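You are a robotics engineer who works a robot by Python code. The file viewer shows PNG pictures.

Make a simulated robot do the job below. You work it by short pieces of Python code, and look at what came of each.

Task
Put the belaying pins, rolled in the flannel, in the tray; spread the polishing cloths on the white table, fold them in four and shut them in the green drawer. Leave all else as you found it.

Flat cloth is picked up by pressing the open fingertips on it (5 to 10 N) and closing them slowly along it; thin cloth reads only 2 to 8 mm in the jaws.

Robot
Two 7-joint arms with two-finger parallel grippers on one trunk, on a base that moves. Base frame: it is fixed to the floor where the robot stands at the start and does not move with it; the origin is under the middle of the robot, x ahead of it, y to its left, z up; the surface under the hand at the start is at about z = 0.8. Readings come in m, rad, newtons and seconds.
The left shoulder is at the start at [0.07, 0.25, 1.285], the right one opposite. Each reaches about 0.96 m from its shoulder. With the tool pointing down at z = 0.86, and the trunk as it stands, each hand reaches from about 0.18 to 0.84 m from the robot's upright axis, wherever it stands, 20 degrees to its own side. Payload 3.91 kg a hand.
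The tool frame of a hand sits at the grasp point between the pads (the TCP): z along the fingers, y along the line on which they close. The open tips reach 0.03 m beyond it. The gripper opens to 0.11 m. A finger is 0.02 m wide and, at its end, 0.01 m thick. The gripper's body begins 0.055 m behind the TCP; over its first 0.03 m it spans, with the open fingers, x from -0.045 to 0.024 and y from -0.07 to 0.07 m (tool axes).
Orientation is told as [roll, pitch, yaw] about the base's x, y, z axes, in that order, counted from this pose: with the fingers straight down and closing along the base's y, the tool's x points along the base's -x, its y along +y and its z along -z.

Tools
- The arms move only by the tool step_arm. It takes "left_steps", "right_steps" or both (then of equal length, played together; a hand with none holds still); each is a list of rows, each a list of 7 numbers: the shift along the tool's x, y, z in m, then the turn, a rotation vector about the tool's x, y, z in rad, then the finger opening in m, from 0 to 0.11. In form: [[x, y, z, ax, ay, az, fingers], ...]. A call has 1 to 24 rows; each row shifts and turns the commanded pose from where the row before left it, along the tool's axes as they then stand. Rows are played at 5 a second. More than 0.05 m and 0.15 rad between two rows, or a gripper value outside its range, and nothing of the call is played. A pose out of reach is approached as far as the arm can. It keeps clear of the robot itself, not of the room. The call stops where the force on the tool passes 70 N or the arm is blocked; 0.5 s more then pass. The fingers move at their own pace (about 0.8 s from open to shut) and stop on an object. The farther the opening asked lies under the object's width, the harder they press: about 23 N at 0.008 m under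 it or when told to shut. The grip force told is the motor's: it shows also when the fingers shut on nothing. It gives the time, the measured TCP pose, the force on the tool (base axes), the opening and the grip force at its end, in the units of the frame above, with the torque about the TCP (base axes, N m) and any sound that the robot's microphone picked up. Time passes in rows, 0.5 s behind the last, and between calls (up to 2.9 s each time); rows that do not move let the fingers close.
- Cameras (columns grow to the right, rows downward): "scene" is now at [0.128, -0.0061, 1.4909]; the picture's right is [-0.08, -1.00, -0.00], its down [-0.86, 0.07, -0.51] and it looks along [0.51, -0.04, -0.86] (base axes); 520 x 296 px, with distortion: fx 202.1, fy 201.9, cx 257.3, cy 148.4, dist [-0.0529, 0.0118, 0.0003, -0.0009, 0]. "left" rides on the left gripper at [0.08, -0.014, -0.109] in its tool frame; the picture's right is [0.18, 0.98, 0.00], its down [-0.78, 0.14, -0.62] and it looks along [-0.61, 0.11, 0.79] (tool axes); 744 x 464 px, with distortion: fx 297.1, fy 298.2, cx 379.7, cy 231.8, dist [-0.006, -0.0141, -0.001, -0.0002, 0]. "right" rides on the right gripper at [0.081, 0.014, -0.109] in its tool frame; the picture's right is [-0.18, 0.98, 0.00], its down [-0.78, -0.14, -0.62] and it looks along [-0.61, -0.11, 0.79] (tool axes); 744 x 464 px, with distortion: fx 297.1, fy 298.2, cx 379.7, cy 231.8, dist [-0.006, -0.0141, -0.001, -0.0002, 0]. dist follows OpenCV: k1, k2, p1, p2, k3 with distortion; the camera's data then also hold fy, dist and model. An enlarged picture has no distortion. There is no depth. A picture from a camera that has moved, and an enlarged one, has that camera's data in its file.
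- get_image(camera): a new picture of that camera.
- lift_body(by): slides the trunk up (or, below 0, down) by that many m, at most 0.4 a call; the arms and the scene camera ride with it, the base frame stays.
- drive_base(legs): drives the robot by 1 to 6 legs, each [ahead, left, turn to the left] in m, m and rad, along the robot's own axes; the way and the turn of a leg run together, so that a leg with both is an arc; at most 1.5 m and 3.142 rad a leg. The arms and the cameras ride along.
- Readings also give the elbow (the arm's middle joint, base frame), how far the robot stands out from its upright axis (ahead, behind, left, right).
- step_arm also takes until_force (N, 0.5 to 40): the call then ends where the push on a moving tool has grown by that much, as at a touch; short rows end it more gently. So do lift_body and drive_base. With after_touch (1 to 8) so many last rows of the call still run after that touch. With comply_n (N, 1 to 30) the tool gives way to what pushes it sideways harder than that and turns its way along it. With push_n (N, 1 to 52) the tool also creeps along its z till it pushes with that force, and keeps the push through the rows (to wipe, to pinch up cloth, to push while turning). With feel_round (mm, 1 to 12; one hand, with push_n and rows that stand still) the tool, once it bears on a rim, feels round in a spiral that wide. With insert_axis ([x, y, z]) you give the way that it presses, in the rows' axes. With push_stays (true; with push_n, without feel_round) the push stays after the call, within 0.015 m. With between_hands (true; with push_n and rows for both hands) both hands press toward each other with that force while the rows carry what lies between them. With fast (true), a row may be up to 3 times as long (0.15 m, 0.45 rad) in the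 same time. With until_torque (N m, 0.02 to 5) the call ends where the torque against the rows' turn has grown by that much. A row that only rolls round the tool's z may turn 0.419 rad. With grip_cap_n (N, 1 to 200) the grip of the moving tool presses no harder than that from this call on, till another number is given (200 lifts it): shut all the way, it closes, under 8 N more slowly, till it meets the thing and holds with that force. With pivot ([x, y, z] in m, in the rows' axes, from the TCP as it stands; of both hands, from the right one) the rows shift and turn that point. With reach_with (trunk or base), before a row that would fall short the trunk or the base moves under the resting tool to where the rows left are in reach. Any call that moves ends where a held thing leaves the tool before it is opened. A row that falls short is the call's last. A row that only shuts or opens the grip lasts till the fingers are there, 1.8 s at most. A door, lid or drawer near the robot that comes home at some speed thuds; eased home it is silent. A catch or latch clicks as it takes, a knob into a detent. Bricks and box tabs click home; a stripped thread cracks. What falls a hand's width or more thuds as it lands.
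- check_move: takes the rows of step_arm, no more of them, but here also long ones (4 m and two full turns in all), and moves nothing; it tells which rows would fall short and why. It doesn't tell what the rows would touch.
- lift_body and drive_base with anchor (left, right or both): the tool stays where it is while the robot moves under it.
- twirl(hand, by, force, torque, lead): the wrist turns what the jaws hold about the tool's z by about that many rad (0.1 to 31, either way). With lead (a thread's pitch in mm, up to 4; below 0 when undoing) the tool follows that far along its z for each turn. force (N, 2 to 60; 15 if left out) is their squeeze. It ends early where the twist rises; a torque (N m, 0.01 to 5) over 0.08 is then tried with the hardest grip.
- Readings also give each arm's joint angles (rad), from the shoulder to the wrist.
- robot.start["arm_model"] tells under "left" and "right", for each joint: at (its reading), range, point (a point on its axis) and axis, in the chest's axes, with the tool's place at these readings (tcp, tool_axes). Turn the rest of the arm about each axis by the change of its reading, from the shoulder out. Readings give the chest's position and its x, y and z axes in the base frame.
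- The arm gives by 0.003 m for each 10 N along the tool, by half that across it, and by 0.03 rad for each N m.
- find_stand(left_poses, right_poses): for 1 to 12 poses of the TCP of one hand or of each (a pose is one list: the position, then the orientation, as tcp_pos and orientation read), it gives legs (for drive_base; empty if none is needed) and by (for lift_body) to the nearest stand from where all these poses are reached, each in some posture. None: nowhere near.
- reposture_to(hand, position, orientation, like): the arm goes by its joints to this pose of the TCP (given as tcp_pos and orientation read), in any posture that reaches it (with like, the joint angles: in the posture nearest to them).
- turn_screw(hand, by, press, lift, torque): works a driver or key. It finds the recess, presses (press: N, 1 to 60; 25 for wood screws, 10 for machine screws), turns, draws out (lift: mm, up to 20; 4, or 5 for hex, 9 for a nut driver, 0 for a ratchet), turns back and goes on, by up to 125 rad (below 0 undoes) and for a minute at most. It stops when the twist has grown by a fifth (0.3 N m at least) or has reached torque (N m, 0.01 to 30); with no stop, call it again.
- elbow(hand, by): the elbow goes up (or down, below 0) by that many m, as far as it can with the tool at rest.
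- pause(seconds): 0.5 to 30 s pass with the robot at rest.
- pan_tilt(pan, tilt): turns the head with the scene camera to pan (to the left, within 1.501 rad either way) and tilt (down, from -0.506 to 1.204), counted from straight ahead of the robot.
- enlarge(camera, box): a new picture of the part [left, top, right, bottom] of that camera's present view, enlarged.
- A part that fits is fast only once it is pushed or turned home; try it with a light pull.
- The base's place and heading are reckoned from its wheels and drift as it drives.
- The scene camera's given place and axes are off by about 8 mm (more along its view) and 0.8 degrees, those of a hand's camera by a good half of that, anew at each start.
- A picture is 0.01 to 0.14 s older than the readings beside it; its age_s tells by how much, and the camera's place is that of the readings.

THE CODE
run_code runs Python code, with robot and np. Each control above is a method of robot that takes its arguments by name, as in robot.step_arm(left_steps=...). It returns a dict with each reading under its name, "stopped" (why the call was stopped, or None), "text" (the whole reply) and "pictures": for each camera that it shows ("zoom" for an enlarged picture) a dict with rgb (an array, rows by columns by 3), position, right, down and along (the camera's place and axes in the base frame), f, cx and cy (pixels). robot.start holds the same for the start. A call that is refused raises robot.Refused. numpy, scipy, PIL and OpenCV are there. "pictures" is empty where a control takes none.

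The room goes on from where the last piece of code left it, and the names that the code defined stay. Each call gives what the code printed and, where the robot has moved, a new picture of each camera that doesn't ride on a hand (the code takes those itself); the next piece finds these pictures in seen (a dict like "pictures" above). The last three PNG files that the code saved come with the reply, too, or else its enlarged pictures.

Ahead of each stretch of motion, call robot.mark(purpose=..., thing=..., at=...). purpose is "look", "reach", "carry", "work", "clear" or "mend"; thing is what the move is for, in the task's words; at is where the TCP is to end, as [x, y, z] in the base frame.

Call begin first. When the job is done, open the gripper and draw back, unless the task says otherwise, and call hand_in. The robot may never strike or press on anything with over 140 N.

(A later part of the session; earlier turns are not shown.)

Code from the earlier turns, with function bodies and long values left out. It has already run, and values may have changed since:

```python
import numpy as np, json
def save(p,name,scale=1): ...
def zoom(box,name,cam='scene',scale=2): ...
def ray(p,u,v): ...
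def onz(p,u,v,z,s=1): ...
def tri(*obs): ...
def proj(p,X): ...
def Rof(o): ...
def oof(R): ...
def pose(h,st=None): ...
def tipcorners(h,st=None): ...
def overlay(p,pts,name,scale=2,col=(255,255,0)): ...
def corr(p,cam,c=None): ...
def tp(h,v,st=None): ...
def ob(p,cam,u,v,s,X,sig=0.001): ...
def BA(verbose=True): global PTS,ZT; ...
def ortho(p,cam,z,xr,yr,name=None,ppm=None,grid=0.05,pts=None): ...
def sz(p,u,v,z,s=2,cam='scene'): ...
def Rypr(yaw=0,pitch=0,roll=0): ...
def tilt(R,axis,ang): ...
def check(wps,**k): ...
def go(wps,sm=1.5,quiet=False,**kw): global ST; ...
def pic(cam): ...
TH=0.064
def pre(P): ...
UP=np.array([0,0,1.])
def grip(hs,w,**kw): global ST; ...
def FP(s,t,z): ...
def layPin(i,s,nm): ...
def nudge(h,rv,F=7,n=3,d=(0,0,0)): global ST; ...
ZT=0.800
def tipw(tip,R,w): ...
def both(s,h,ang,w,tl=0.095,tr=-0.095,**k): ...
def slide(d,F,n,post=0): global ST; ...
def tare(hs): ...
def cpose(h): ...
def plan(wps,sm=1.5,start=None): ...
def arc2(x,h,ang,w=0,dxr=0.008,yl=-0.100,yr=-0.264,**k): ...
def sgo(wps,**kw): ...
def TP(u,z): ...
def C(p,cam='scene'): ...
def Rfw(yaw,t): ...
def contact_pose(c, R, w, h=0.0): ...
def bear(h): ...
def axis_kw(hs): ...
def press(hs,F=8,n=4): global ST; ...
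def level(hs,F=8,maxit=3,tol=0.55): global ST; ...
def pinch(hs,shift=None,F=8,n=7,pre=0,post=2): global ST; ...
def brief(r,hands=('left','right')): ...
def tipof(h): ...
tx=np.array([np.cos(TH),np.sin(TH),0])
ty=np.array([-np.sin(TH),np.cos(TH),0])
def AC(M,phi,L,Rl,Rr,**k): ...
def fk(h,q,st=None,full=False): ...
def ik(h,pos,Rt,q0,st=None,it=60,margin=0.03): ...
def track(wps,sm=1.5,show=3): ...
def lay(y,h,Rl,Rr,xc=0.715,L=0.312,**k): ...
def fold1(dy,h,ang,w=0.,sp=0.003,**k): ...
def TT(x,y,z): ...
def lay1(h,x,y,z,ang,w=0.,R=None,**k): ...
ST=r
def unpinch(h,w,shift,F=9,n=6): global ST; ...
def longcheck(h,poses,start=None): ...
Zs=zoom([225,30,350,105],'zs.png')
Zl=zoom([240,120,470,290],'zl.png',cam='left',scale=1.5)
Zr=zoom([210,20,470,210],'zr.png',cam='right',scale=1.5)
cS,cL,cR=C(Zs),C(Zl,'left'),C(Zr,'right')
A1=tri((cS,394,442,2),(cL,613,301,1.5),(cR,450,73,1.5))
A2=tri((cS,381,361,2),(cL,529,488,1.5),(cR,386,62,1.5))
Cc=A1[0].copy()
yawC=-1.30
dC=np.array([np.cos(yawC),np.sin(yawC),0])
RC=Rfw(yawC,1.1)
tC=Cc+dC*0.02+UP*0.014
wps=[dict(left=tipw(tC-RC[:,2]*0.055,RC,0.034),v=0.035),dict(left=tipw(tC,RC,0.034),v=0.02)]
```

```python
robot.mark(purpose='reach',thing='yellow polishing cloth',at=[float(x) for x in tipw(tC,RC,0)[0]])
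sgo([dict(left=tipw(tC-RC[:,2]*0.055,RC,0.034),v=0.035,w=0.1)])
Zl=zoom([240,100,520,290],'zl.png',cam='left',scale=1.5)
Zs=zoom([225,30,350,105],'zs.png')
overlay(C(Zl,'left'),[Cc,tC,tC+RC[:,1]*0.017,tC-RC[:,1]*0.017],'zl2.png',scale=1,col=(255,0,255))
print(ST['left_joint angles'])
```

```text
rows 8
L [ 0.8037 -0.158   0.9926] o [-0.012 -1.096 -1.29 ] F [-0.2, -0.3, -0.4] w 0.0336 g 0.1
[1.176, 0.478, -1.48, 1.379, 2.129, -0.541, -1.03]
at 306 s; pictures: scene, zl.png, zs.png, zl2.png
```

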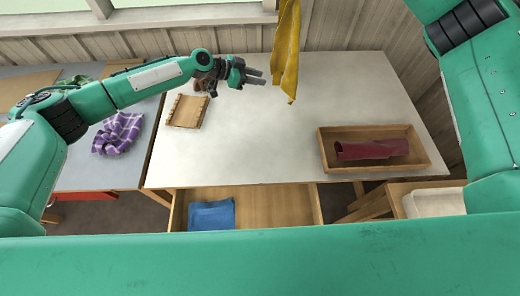

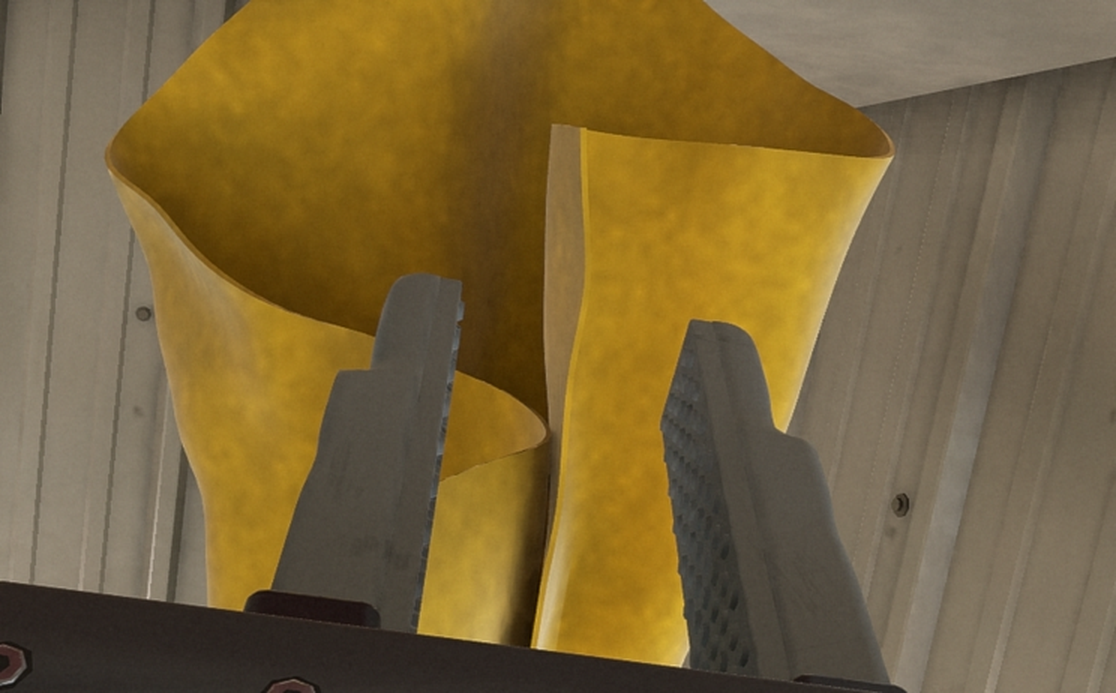

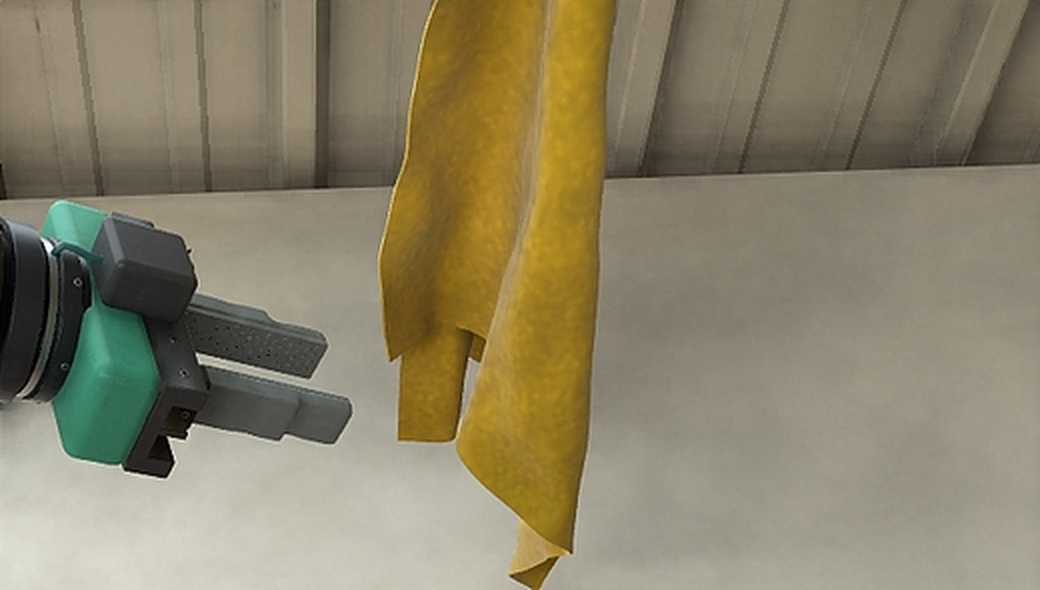

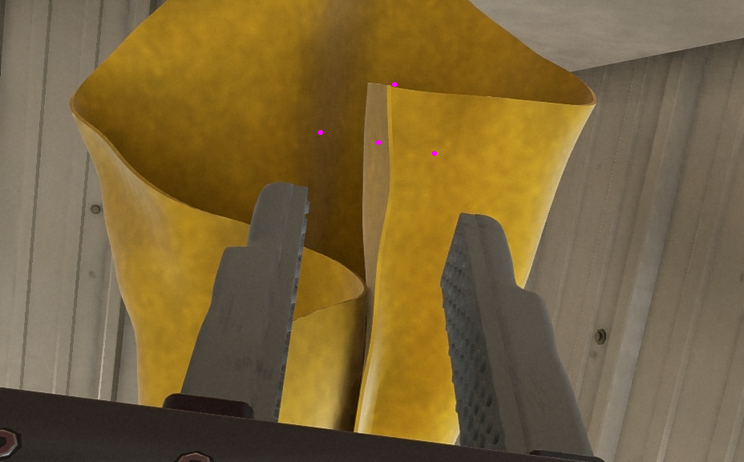

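```python
A1=tri((C(Zs),398,439,2),(C(Zl,'left'),584,128,1.5)); print(A1)
Cc=A1[0]; tC=Cc+dC*0.022+UP*0.013
sgo([dict(left=tipw(tC,RC,0.034),v=0.02)])
grip('left',0)
Zl=zoom([240,100,520,290],'zl.png',cam='left',scale=1.5)
Zs=zoom([225,30,350,105],'zs.png')
```

```text
(array([ 0.8197, -0.2133,  0.9431]), [0.0013, 0.0013])
rows 5
L [ 0.8195 -0.208   0.9711] o [ 0.005 -1.098 -1.304] F [-0.4, -0.5, -0.2] w 0.0336 g 0.0
L [ 0.8192 -0.208   0.9707] o [ 0.003 -1.098 -1.302] F [-0.2, -0.3, 0.1] w 0.0021 g 22.9
at 310 s; pictures: scene, zl.png, zs.png
```

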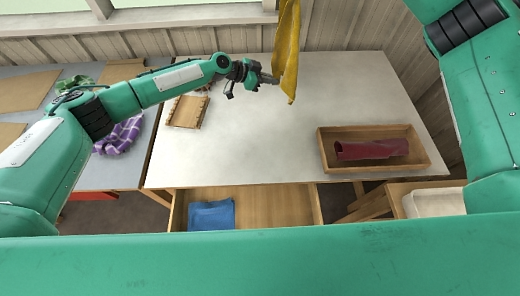

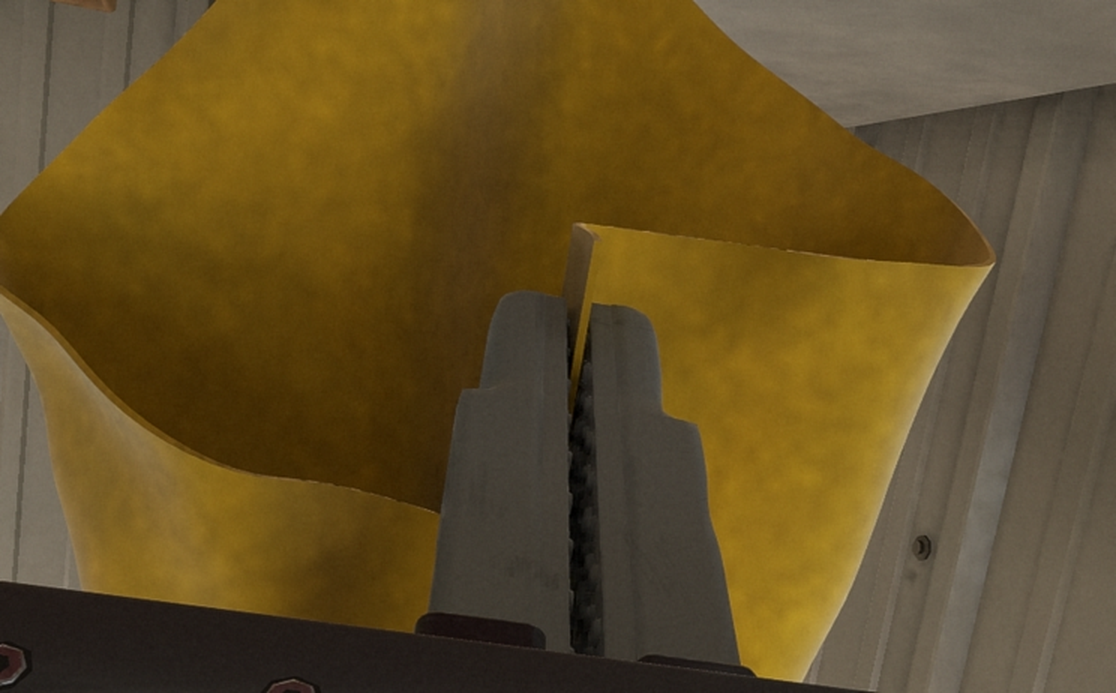

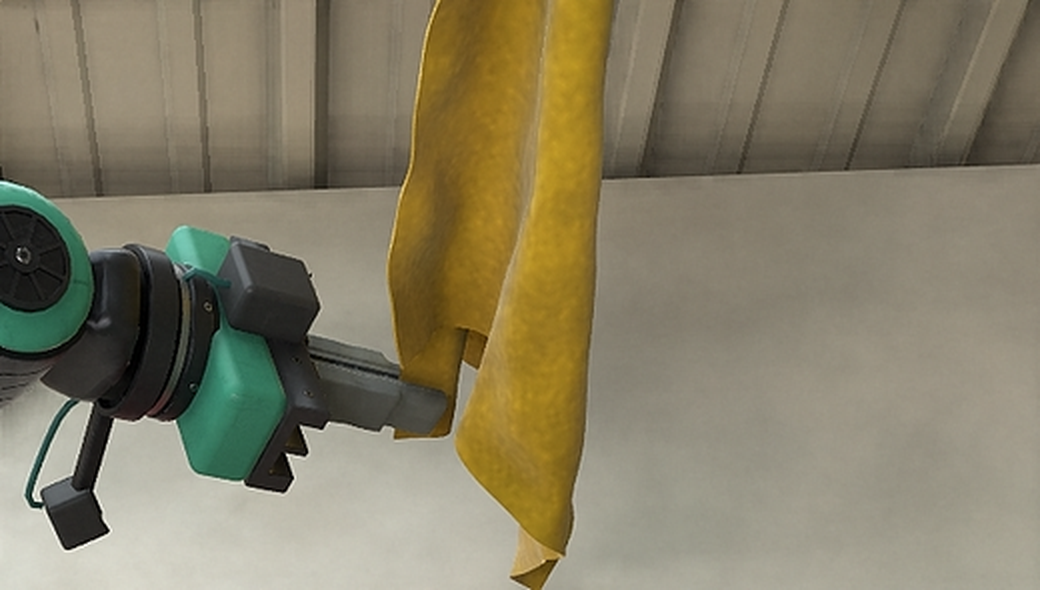

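```python
print(tipof('left'),tipof('right'),np.linalg.norm(tipof('left')-tipof('right')))
RLy=Rypr(-np.pi/2+TH)
def lay2(x,h,al,ar,L=0.293,yc=-0.17,w=(0,0),**k):
    M=np.array([0.7,yc,ZT+h])+tx*(x-0.7)
    return dict(left=tipw(M+ty*L/2,tilt(RLy,ty,-al),w[0]),right=tipw(M-ty*L/2,Rfw(TH,ar),w[1]),**k)
wA=[dict(left=tipw([0.83,-0.14,1.0],Rfw(-1.38,0.7),0),right=tipw([0.835,-0.27,1.23],tilt(Rypr(-0.75),[0,1,0],-0.3),0),v=0.035),
    dict(left=tipw([0.85,-0.05,1.075],tilt(Rfw(-1.45,0.3),ty,-0.15),0),right=tipw([0.865,-0.30,1.17],tilt(Rypr(-0.3),[0,1,0],-0.3),0),v=0.035),
    lay2(0.88,0.31,0.3,0.3,v=0.025)]
_,ab=plan(wA); print((np.linalg.norm((ab['left'][0]+ab['left'][1][:,:,2]*0.03)-(ab['right'][0]+ab['right'][1][:,:,2]*0.03),axis=1)).round(3))
wB=[lay2(0.74,0.15,0.5,0.25,v=0.025),lay2(0.62,0.035,0.65,0.1,v=0.025),lay2(0.575,0.014,0.7,0.05,v=0.02)]
track(wA+wB,show=3); check(wA)
```

```text
[ 0.8264 -0.2337  0.957 ] [ 0.823  -0.2303  1.2492] 0.2921941350906007
[0.292 0.286 0.272 0.264 0.26  0.252 0.251 0.26  0.27  0.277 0.288 0.293]
l 3 [ 1.4   0.41 -1.67  1.27  2.05 -0.74 -0.86] 0.0001
l 6 [ 1.66  0.43 -1.81  1.29  1.92 -0.99 -0.76] 0.0
l 9 [ 1.84  0.38 -1.95  1.3   1.74 -1.14 -0.69] 0.0
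l 12 [ 1.87  0.42 -2.05  1.49  1.56 -1.07 -0.49] 0.0
l 15 [ 1.85  0.46 -2.13  1.7   1.33 -0.98 -0.22] 0.0
l 18 [ 1.79  0.47 -2.2   1.86  1.04 -0.97  0.06] 0.0
l 21 [ 1.68  0.48 -2.24  1.99  0.74 -1.04  0.31] 0.0
l 24 [ 1.54  0.46 -2.29  2.06  0.48 -1.17  0.5 ] 0.0
l 27 [ 1.41  0.44 -2.34  2.11  0.27 -1.32  0.64] 0.0
l 29 [ 1.36  0.42 -2.36  2.13  0.2  -1.39  0.68] 0.0001
r 3 [ 1.55  0.42 -1.11  1.45  1.22 -1.86  1.83] 0.0003
r 6 [ 1.51  0.49 -1.17  1.44  1.21 -1.76  1.37] 0.0
r 9 [ 1.46  0.51 -1.24  1.37  1.19 -1.62  0.91] 0.0
r 12 [ 1.37  0.57 -1.27  1.5   1.16 -1.56  0.88] 0.0
r 15 [ 1.28  0.63 -1.3   1.65  1.12 -1.53  0.98] 0.0
r 18 [ 1.19  0.68 -1.34  1.77  1.05 -1.48  1.07] 0.0
r 21 [ 1.1   0.72 -1.39  1.86  1.02 -1.46  1.13] 0.0
r 24 [ 1.01  0.74 -1.43  1.91  0.98 -1.43  1.19] 0.0
r 27 [ 0.93  0.76 -1.47  1.96  0.94 -1.41  1.24] 0.0
r 29 [ 0.91  0.77 -1.49  1.99  0.93 -1.4   1.26] 0.0
rows 11
every row is in reach
at 310 s; pictures: scene
```

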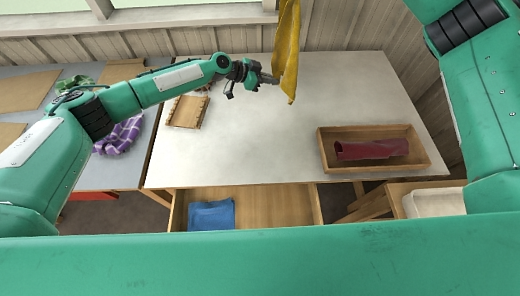

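```python
robot.mark(purpose='work',thing='yellow polishing cloth',at=[float(x) for x in wA[-1]['left'][0]])
for w_ in wA: w_['w']=0.11
sgo(wA)
p=pic('scene'); save(p,'scene.png',2)
Zs=zoom([190,0,370,110],'zs.png')
pl=pic('left'); save(pl,'l.png',1.5)
```

```text
rows 13
L [ 0.8611 -0.0147  1.139 ] o [ 0.304  0.002 -1.512] F [0.4, -5.4, -1.3] w 0.0021 g 22.8
R [ 0.8803 -0.3028  1.1383] o [ 0.007 -0.297  0.064] F [-0.1, 4.8, 0.9] w 0.0025 g 23.1
at 314 s; pictures: scene, scene.png, zs.png, l.png
```

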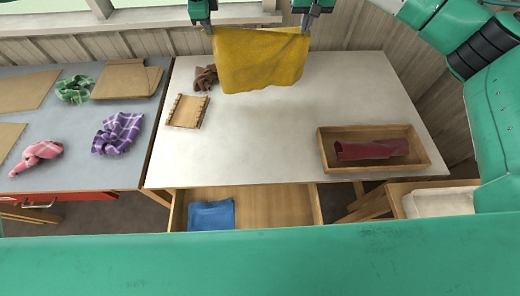

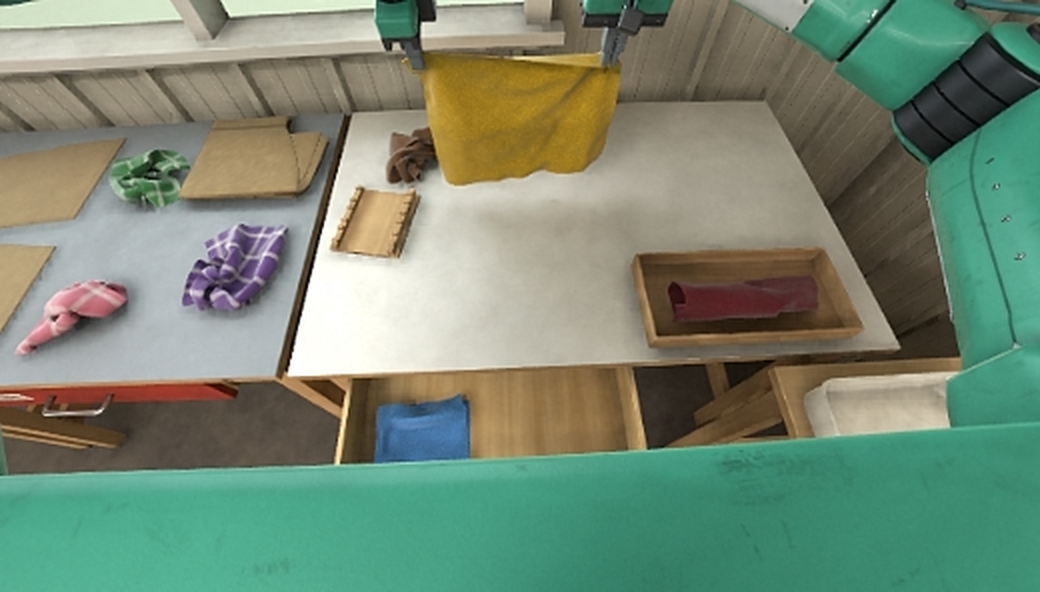

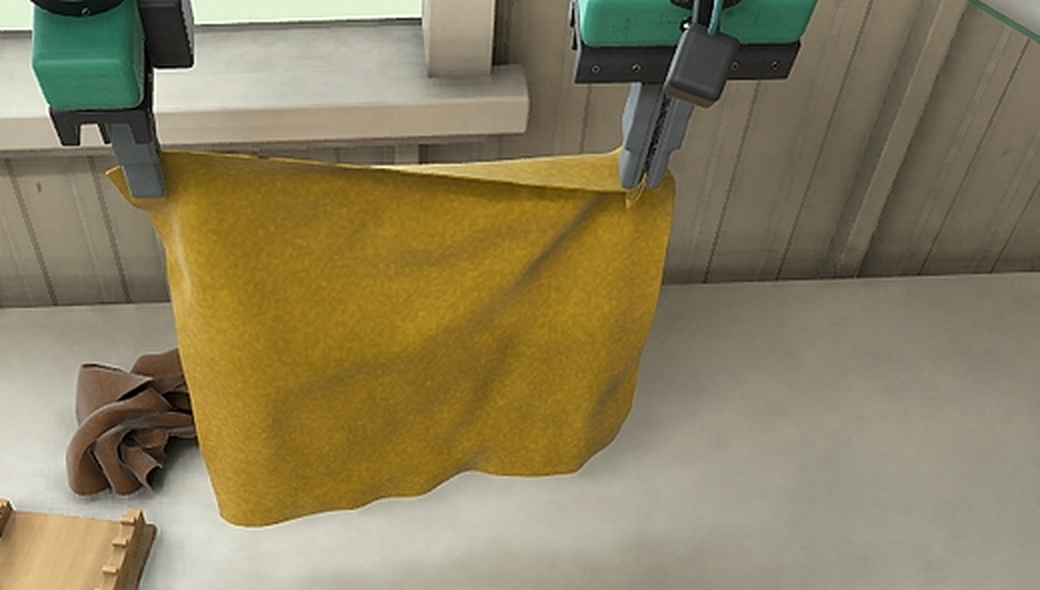

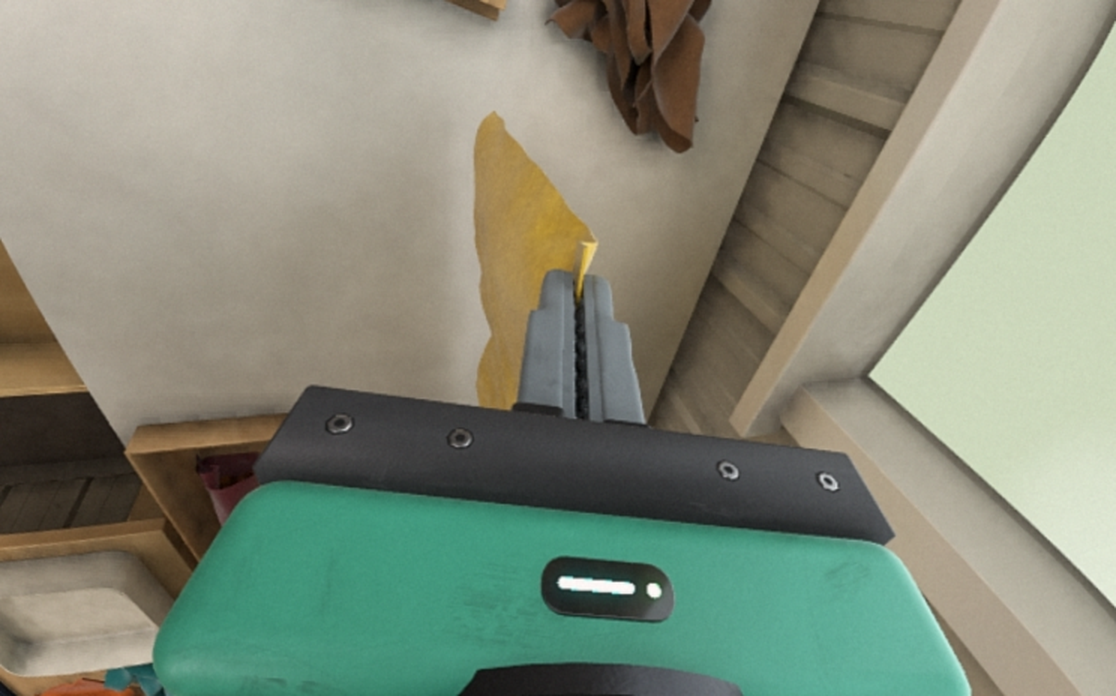

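```python
bl=tri((C(Zs),224,519,2),(C(pl,'left'),494,112,1.5)); print(bl)
H=1.11-bl[0][2]; print('hang',H)
LL=0.287
wB=[lay2(0.885,H+0.005,0.3,0.3,L=LL,v=0.02),lay2(0.86,H-0.015,0.35,0.3,L=LL,v=0.02),lay2(0.745,0.135,0.5,0.25,L=LL,v=0.022),lay2(0.63,0.035,0.65,0.12,L=LL,v=0.022),lay2(0.578,0.013,0.7,0.06,L=LL,v=0.018)]
robot.mark(purpose='work',thing='yellow polishing cloth',at=[float(x) for x in wB[-1]['left'][0]])
sgo(wB)
Zs=zoom([195,85,345,200],'zs.png')
pl=pic('left'); save(pl,'l.png',1.5)
pr=pic('right'); save(pr,'r.png',1.5)
```

```text
(array([ 0.8876, -0.0104,  0.8181]), [0.0048, 0.0048])
hang 0.2919255626344859
rows 23
L [ 0.5489 -0.0376  0.8363] o [ 0.702 -0.009 -1.504] F [0.2, -2.8, -0.3] w 0.0021 g 23.0
R [ 0.5853 -0.3239  0.843 ] o [ 0.002 -0.063  0.064] F [0.0, 2.7, 0.9] w 0.0025 g 23.2
at 319 s; pictures: scene, zs.png, l.png, r.png
```

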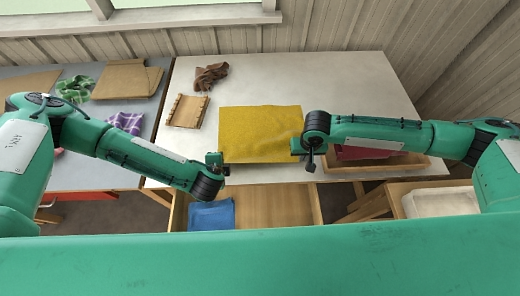

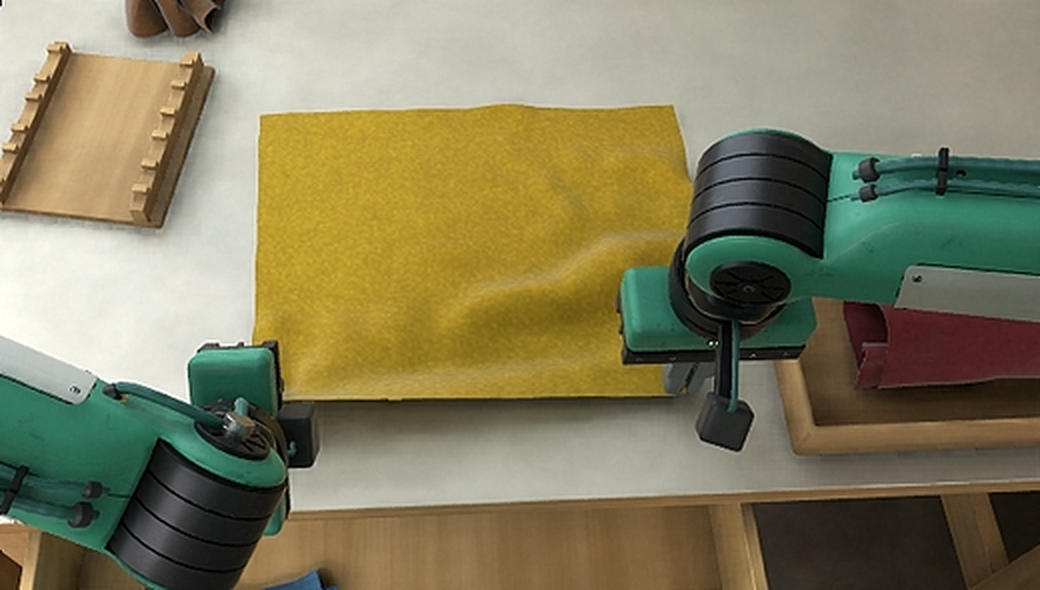

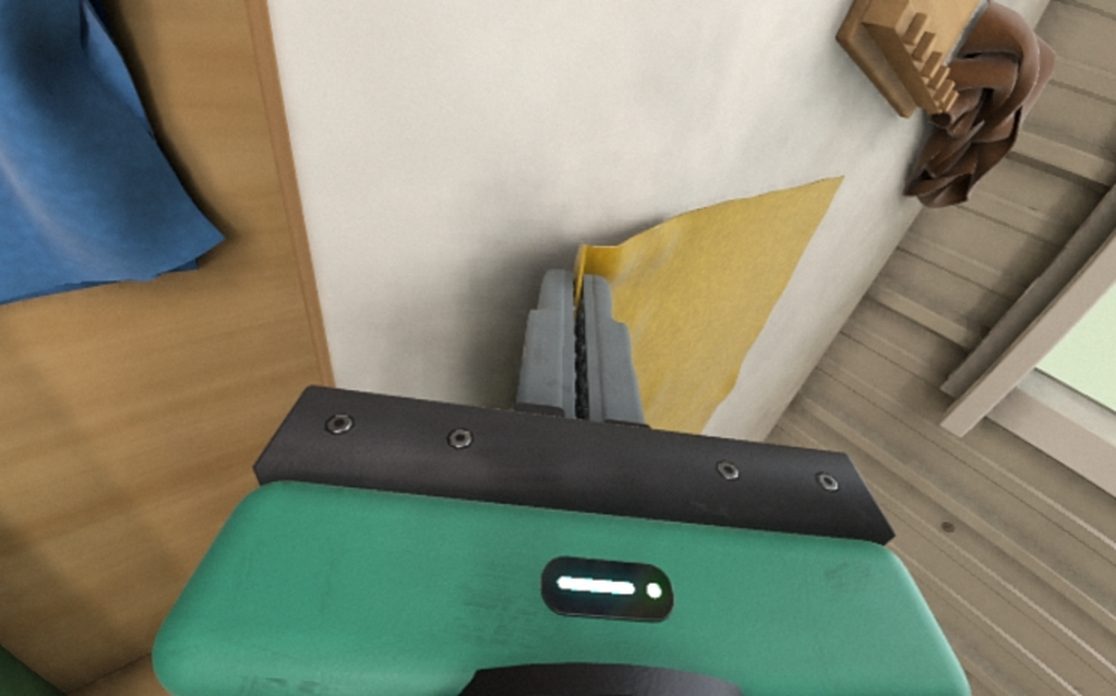

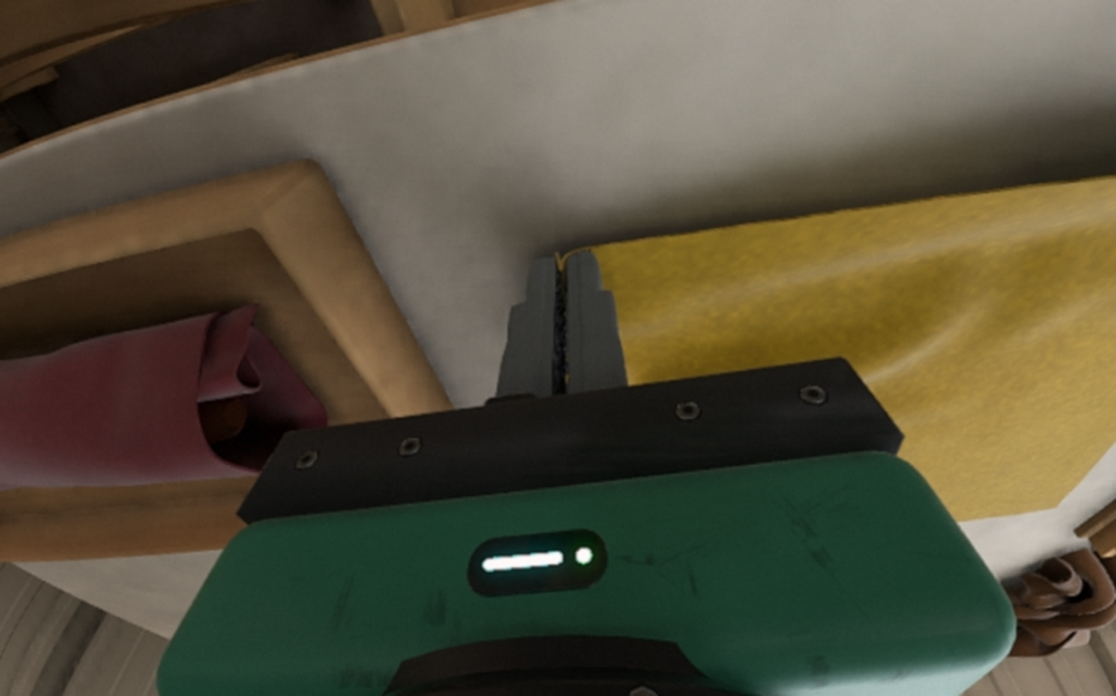

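```python
tl_,tr_=tipof('left'),tipof('right'); Rl_,Rr_=pose('left')[1],pose('right')[1]
tr1=tr_-tx*0.016+ty*0.002-UP*0.002
robot.mark(purpose='work',thing='yellow polishing cloth',at=[float(x) for x in tr1+UP*0.03])
sgo([dict(right=tipw(tr1,Rr_,0),left=tipw(tl_-ty*0.001,Rl_,0),n=2)])
robot.mark(purpose='clear',thing='yellow polishing cloth',at=[0.66,-0.02,0.95])
RRy=Rypr(np.pi/2+TH)
wps=[dict(right=tipw(tr1-ty*0.008,Rr_,0.03),left=tipw(tl_-tx*0.004+UP*0.004,Rl_,0.02),n=3),
     dict(right=tipw(tr1-ty*0.008+UP*0.04,Rr_,0.04),left=tipw(tl_-tx*0.03+UP*0.03,Rl_,0.025),v=0.02),
     dict(right=tipw([0.64,-0.36,0.92],Rypr(0.9),0.05),left=tipw([0.60,0.01,0.92],tilt(RLy,ty,-0.2),0.05))]
sgo(wps)
Zs=zoom([195,85,345,200],'zs.png')
ortho(Zs,'scene',0.802,[0.50,0.92],[-0.42,0.08],'yo.png')
```

```text
rows 4
L [ 0.5498 -0.0378  0.8362] o [ 0.7   -0.008 -1.505] F [-0.2, -1.2, -0.1] w 0.0021 g 22.9
R [ 0.5709 -0.3217  0.8401] o [ 0.    -0.065  0.063] F [0.0, 0.8, 0.1] w 0.0025 g 23.2
rows 13
L [0.5934 0.0087 0.9484] o [ 0.199  0.004 -1.501] F [0.0, -0.2, 0.4] w 0.0487 g 0.1
R [ 0.6398 -0.3599  0.9501] o [0.    0.004 0.903] F [0.2, 0.0, -0.1] w 0.0496 g 0.1
at 324 s; pictures: scene, zs.png, yo.png
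```

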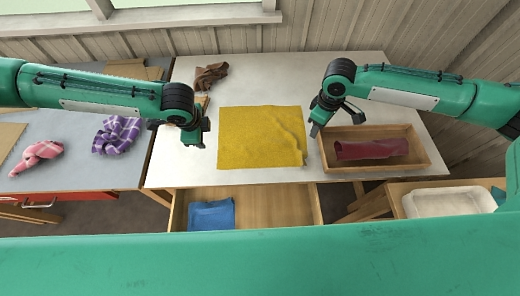

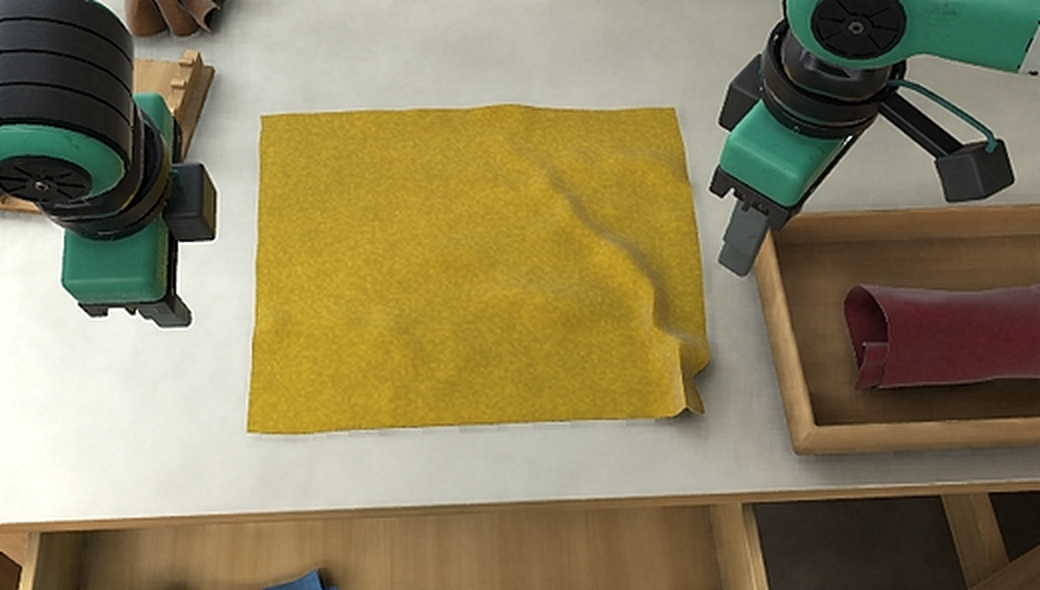

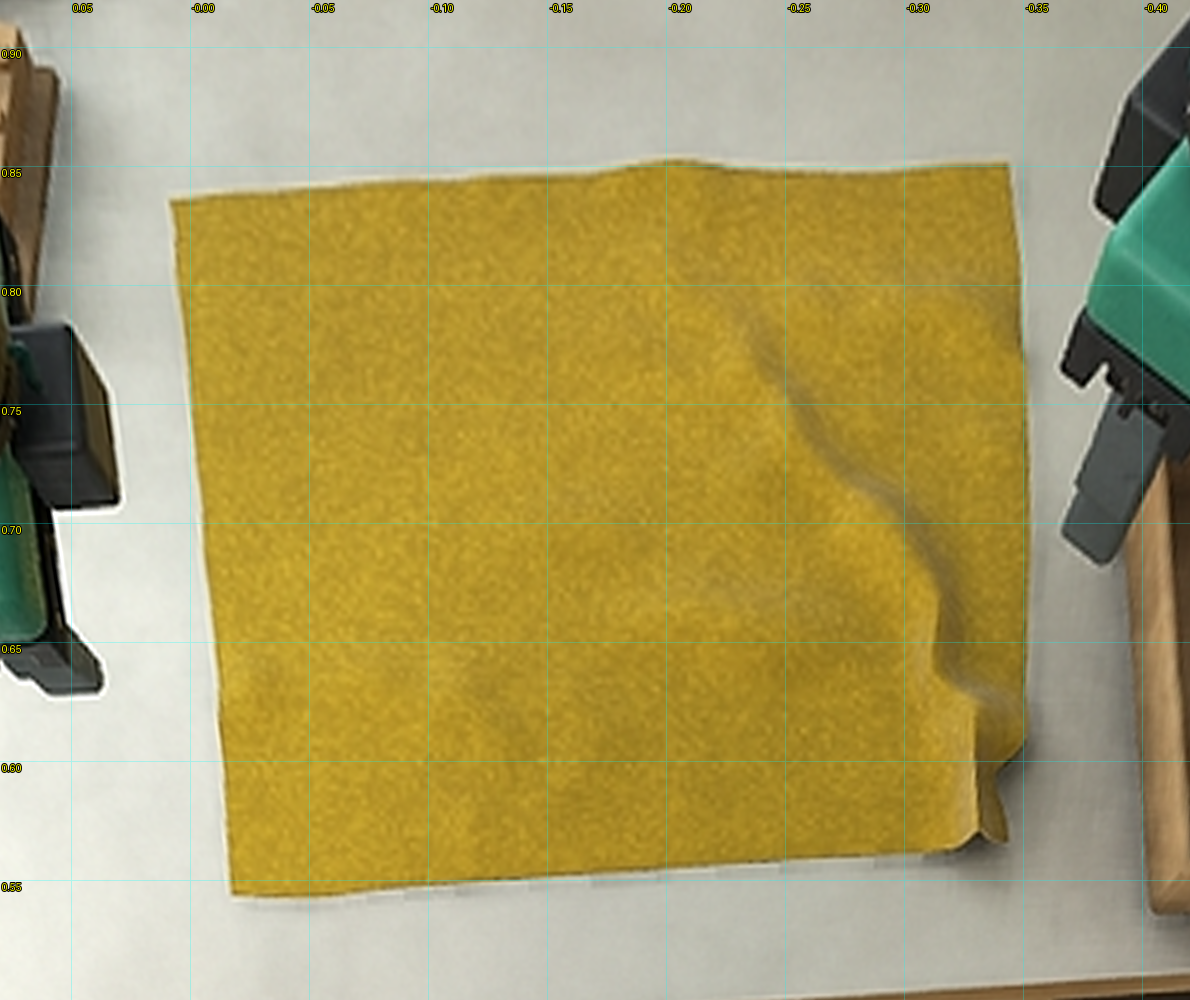

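```python
Z2=zoom([280,140,325,175],'zs.png')
pr=pic('right'); save(pr,'r.png',1.5)
ortho(pr,'right',0.802,[0.53,0.70],[-0.40,-0.24],'yo.png',grid=0.02)
```

```text
at 324 s; pictures: zs.png, r.png, yo.png
```

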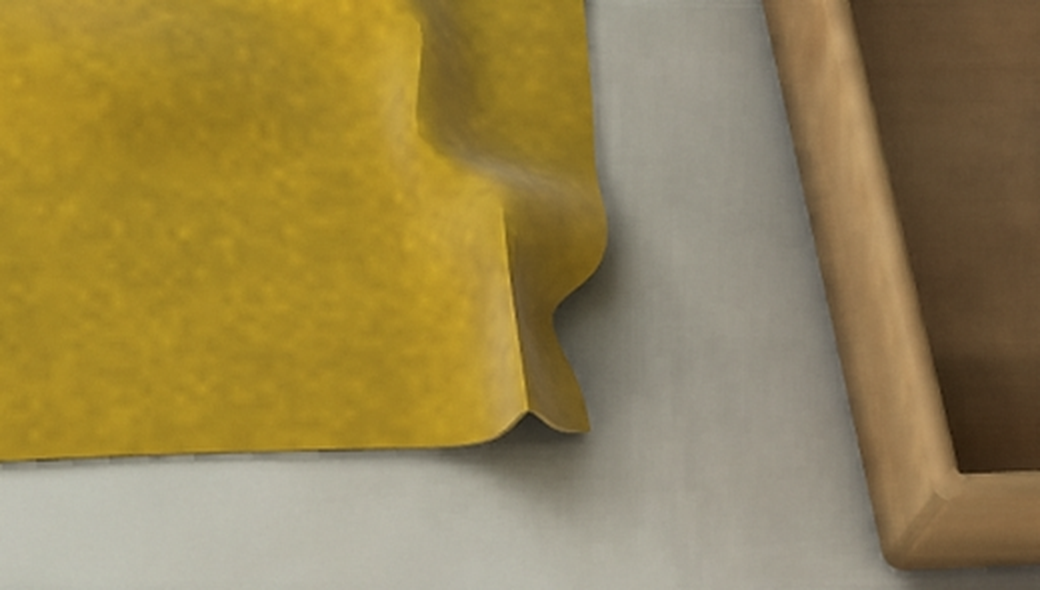

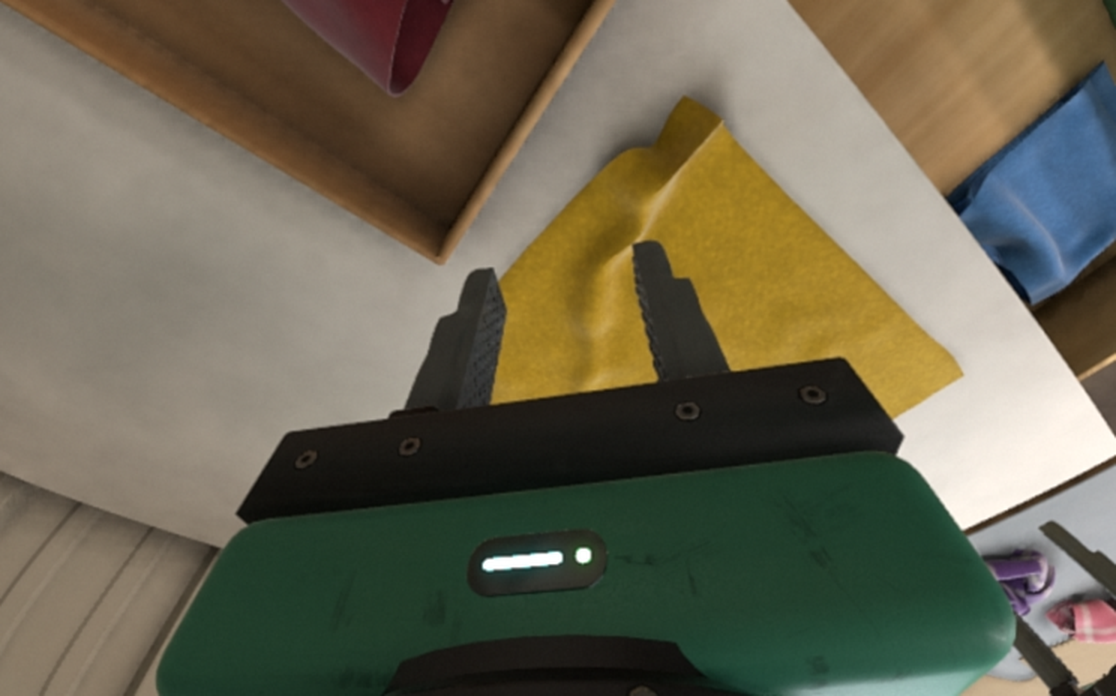

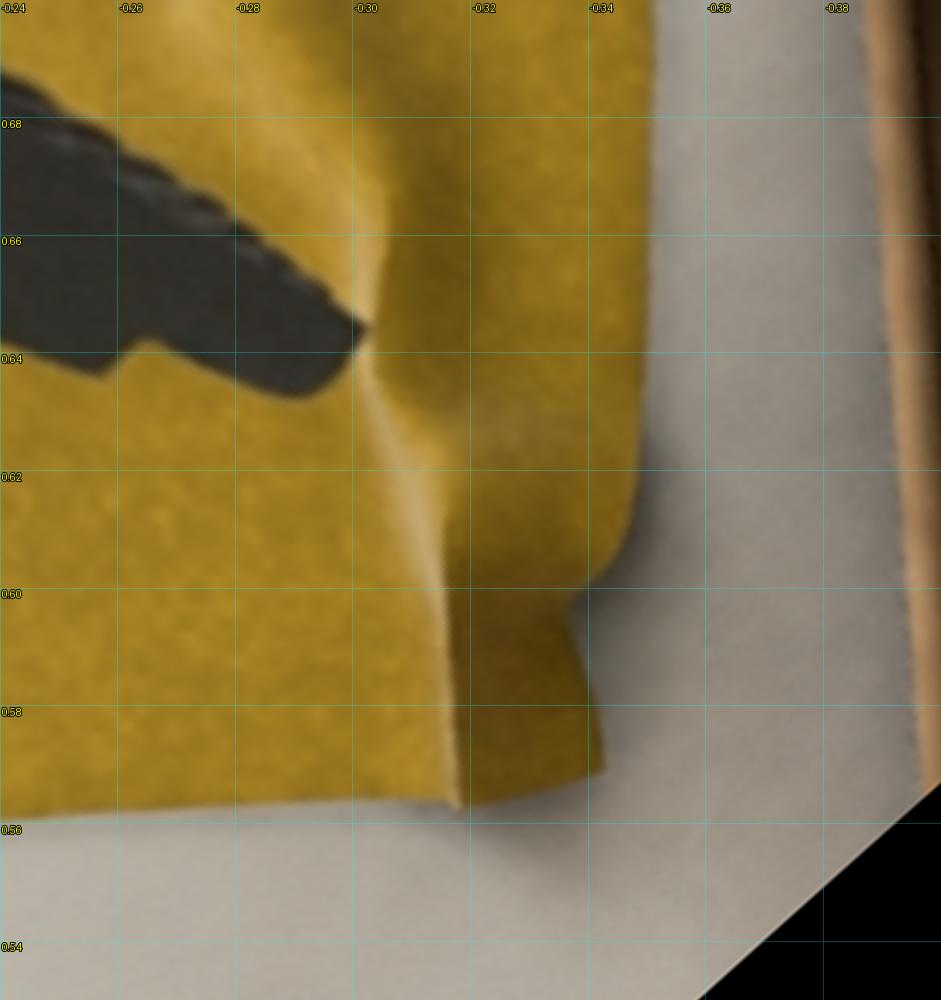

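```python
robot.mark(purpose='work',thing='yellow polishing cloth',at=[0.572,-0.365,0.833])
sgo([dict(right=tipw([0.58,-0.337,0.835],RRy,0.0),v=0.035),dict(right=tipw([0.578,-0.343,0.806],RRy,0.0),v=0.015)])
press('right',4,3)
slide({'right':[-0.006,-0.021,0]},4,4)
t_=tipof('right')
sgo([dict(right=tipw(t_+[0,0,0.03],RRy,0.0),v=0.02),dict(right=tipw([0.66,-0.335,0.89],RRy,0.05))])
Zs=zoom([195,85,345,200],'zs.png')
ortho(Zs,'scene',0.802,[0.50,0.92],[-0.42,0.08],'yo.png')
pr=pic('right'); save(pr,'r.png',1.5)
```

```text
rows 9
R [ 0.5778 -0.3428  0.836 ] o [-0.004  0.     1.632] F [-0.1, 0.1, 0.1] w 0.0 g 18.5
R [ 0.5779 -0.3427  0.8329] o [-0.004 -0.002  1.632] F [0.7, -0.4, 2.4] w 0.0 g 18.4
R [ 0.5713 -0.3628  0.8326] o [-0.005 -0.004  1.632] F [0.7, 1.0, 4.3] w 0.0 g 18.1
rows 6
R [ 0.6607 -0.3353  0.9202] o [0.005 0.002 1.632] F [0.1, 0.0, 0.0] w 0.0504 g 0.1
at 330 s; pictures: scene, zs.png, yo.png, r.png
```

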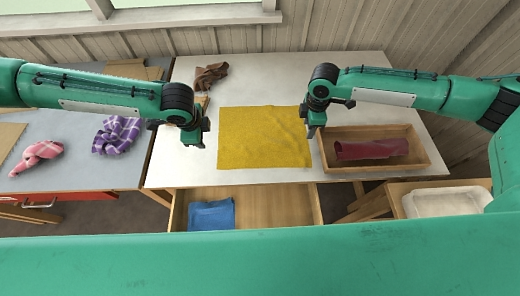

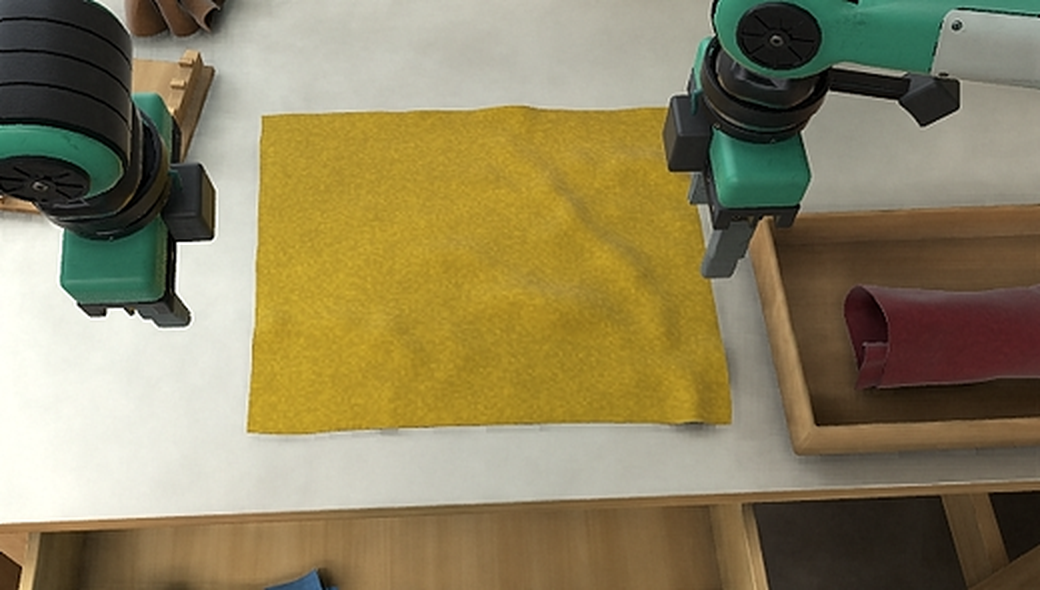

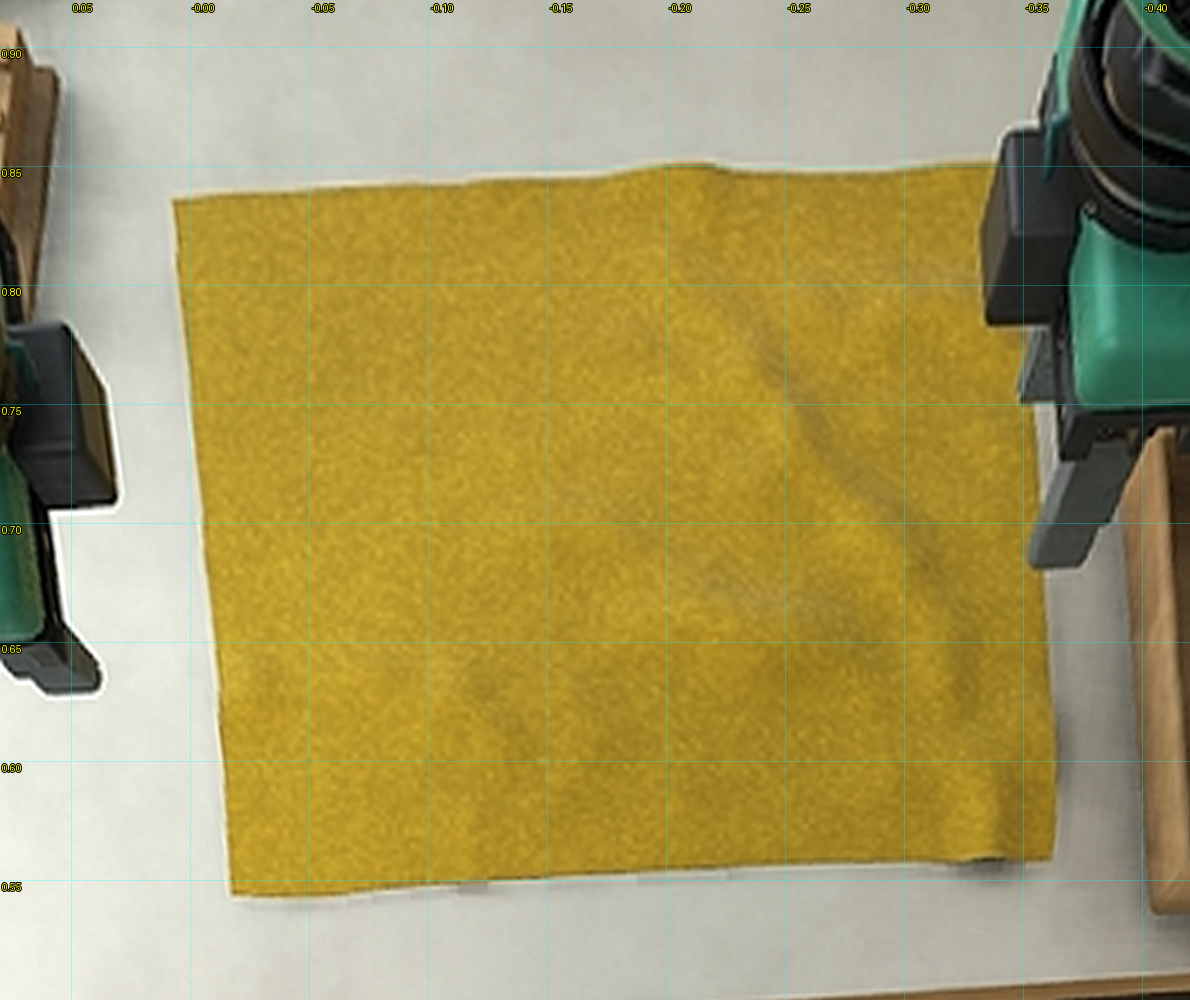

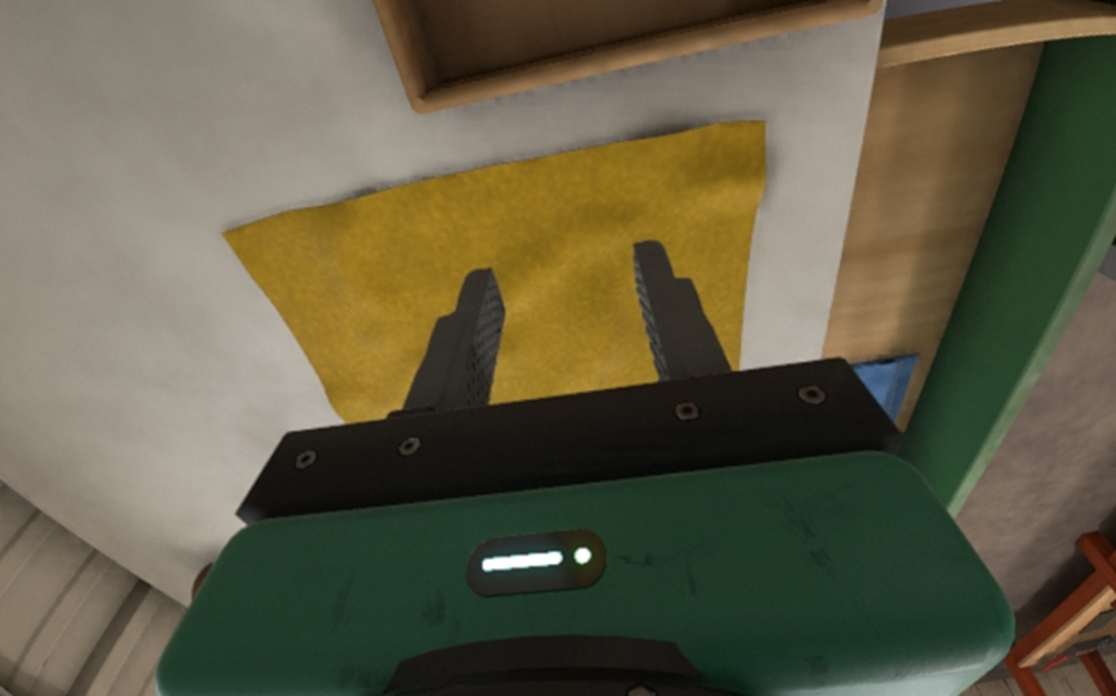

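```python
pl=pic('left'); save(pl,'l.png',1.5)
a=onz(C(pr,'right'),222,234,0.802,1.5); b=onz(C(pr,'right'),766,121,0.802,1.5); print(a,b,(a+b)/2)
ortho(pl,'left',0.802,[0.50,0.92],[-0.30,0.12],'yo.png')
ortho(pr,'right',0.802,[0.50,0.92],[-0.44,-0.1],'yo2.png')
```

```text
[ 0.8535 -0.3379  0.802 ] [ 0.5623 -0.3599  0.802 ] [ 0.7079 -0.3489  0.802 ]
at 330 s; pictures: l.png, yo.png, yo2.png
```

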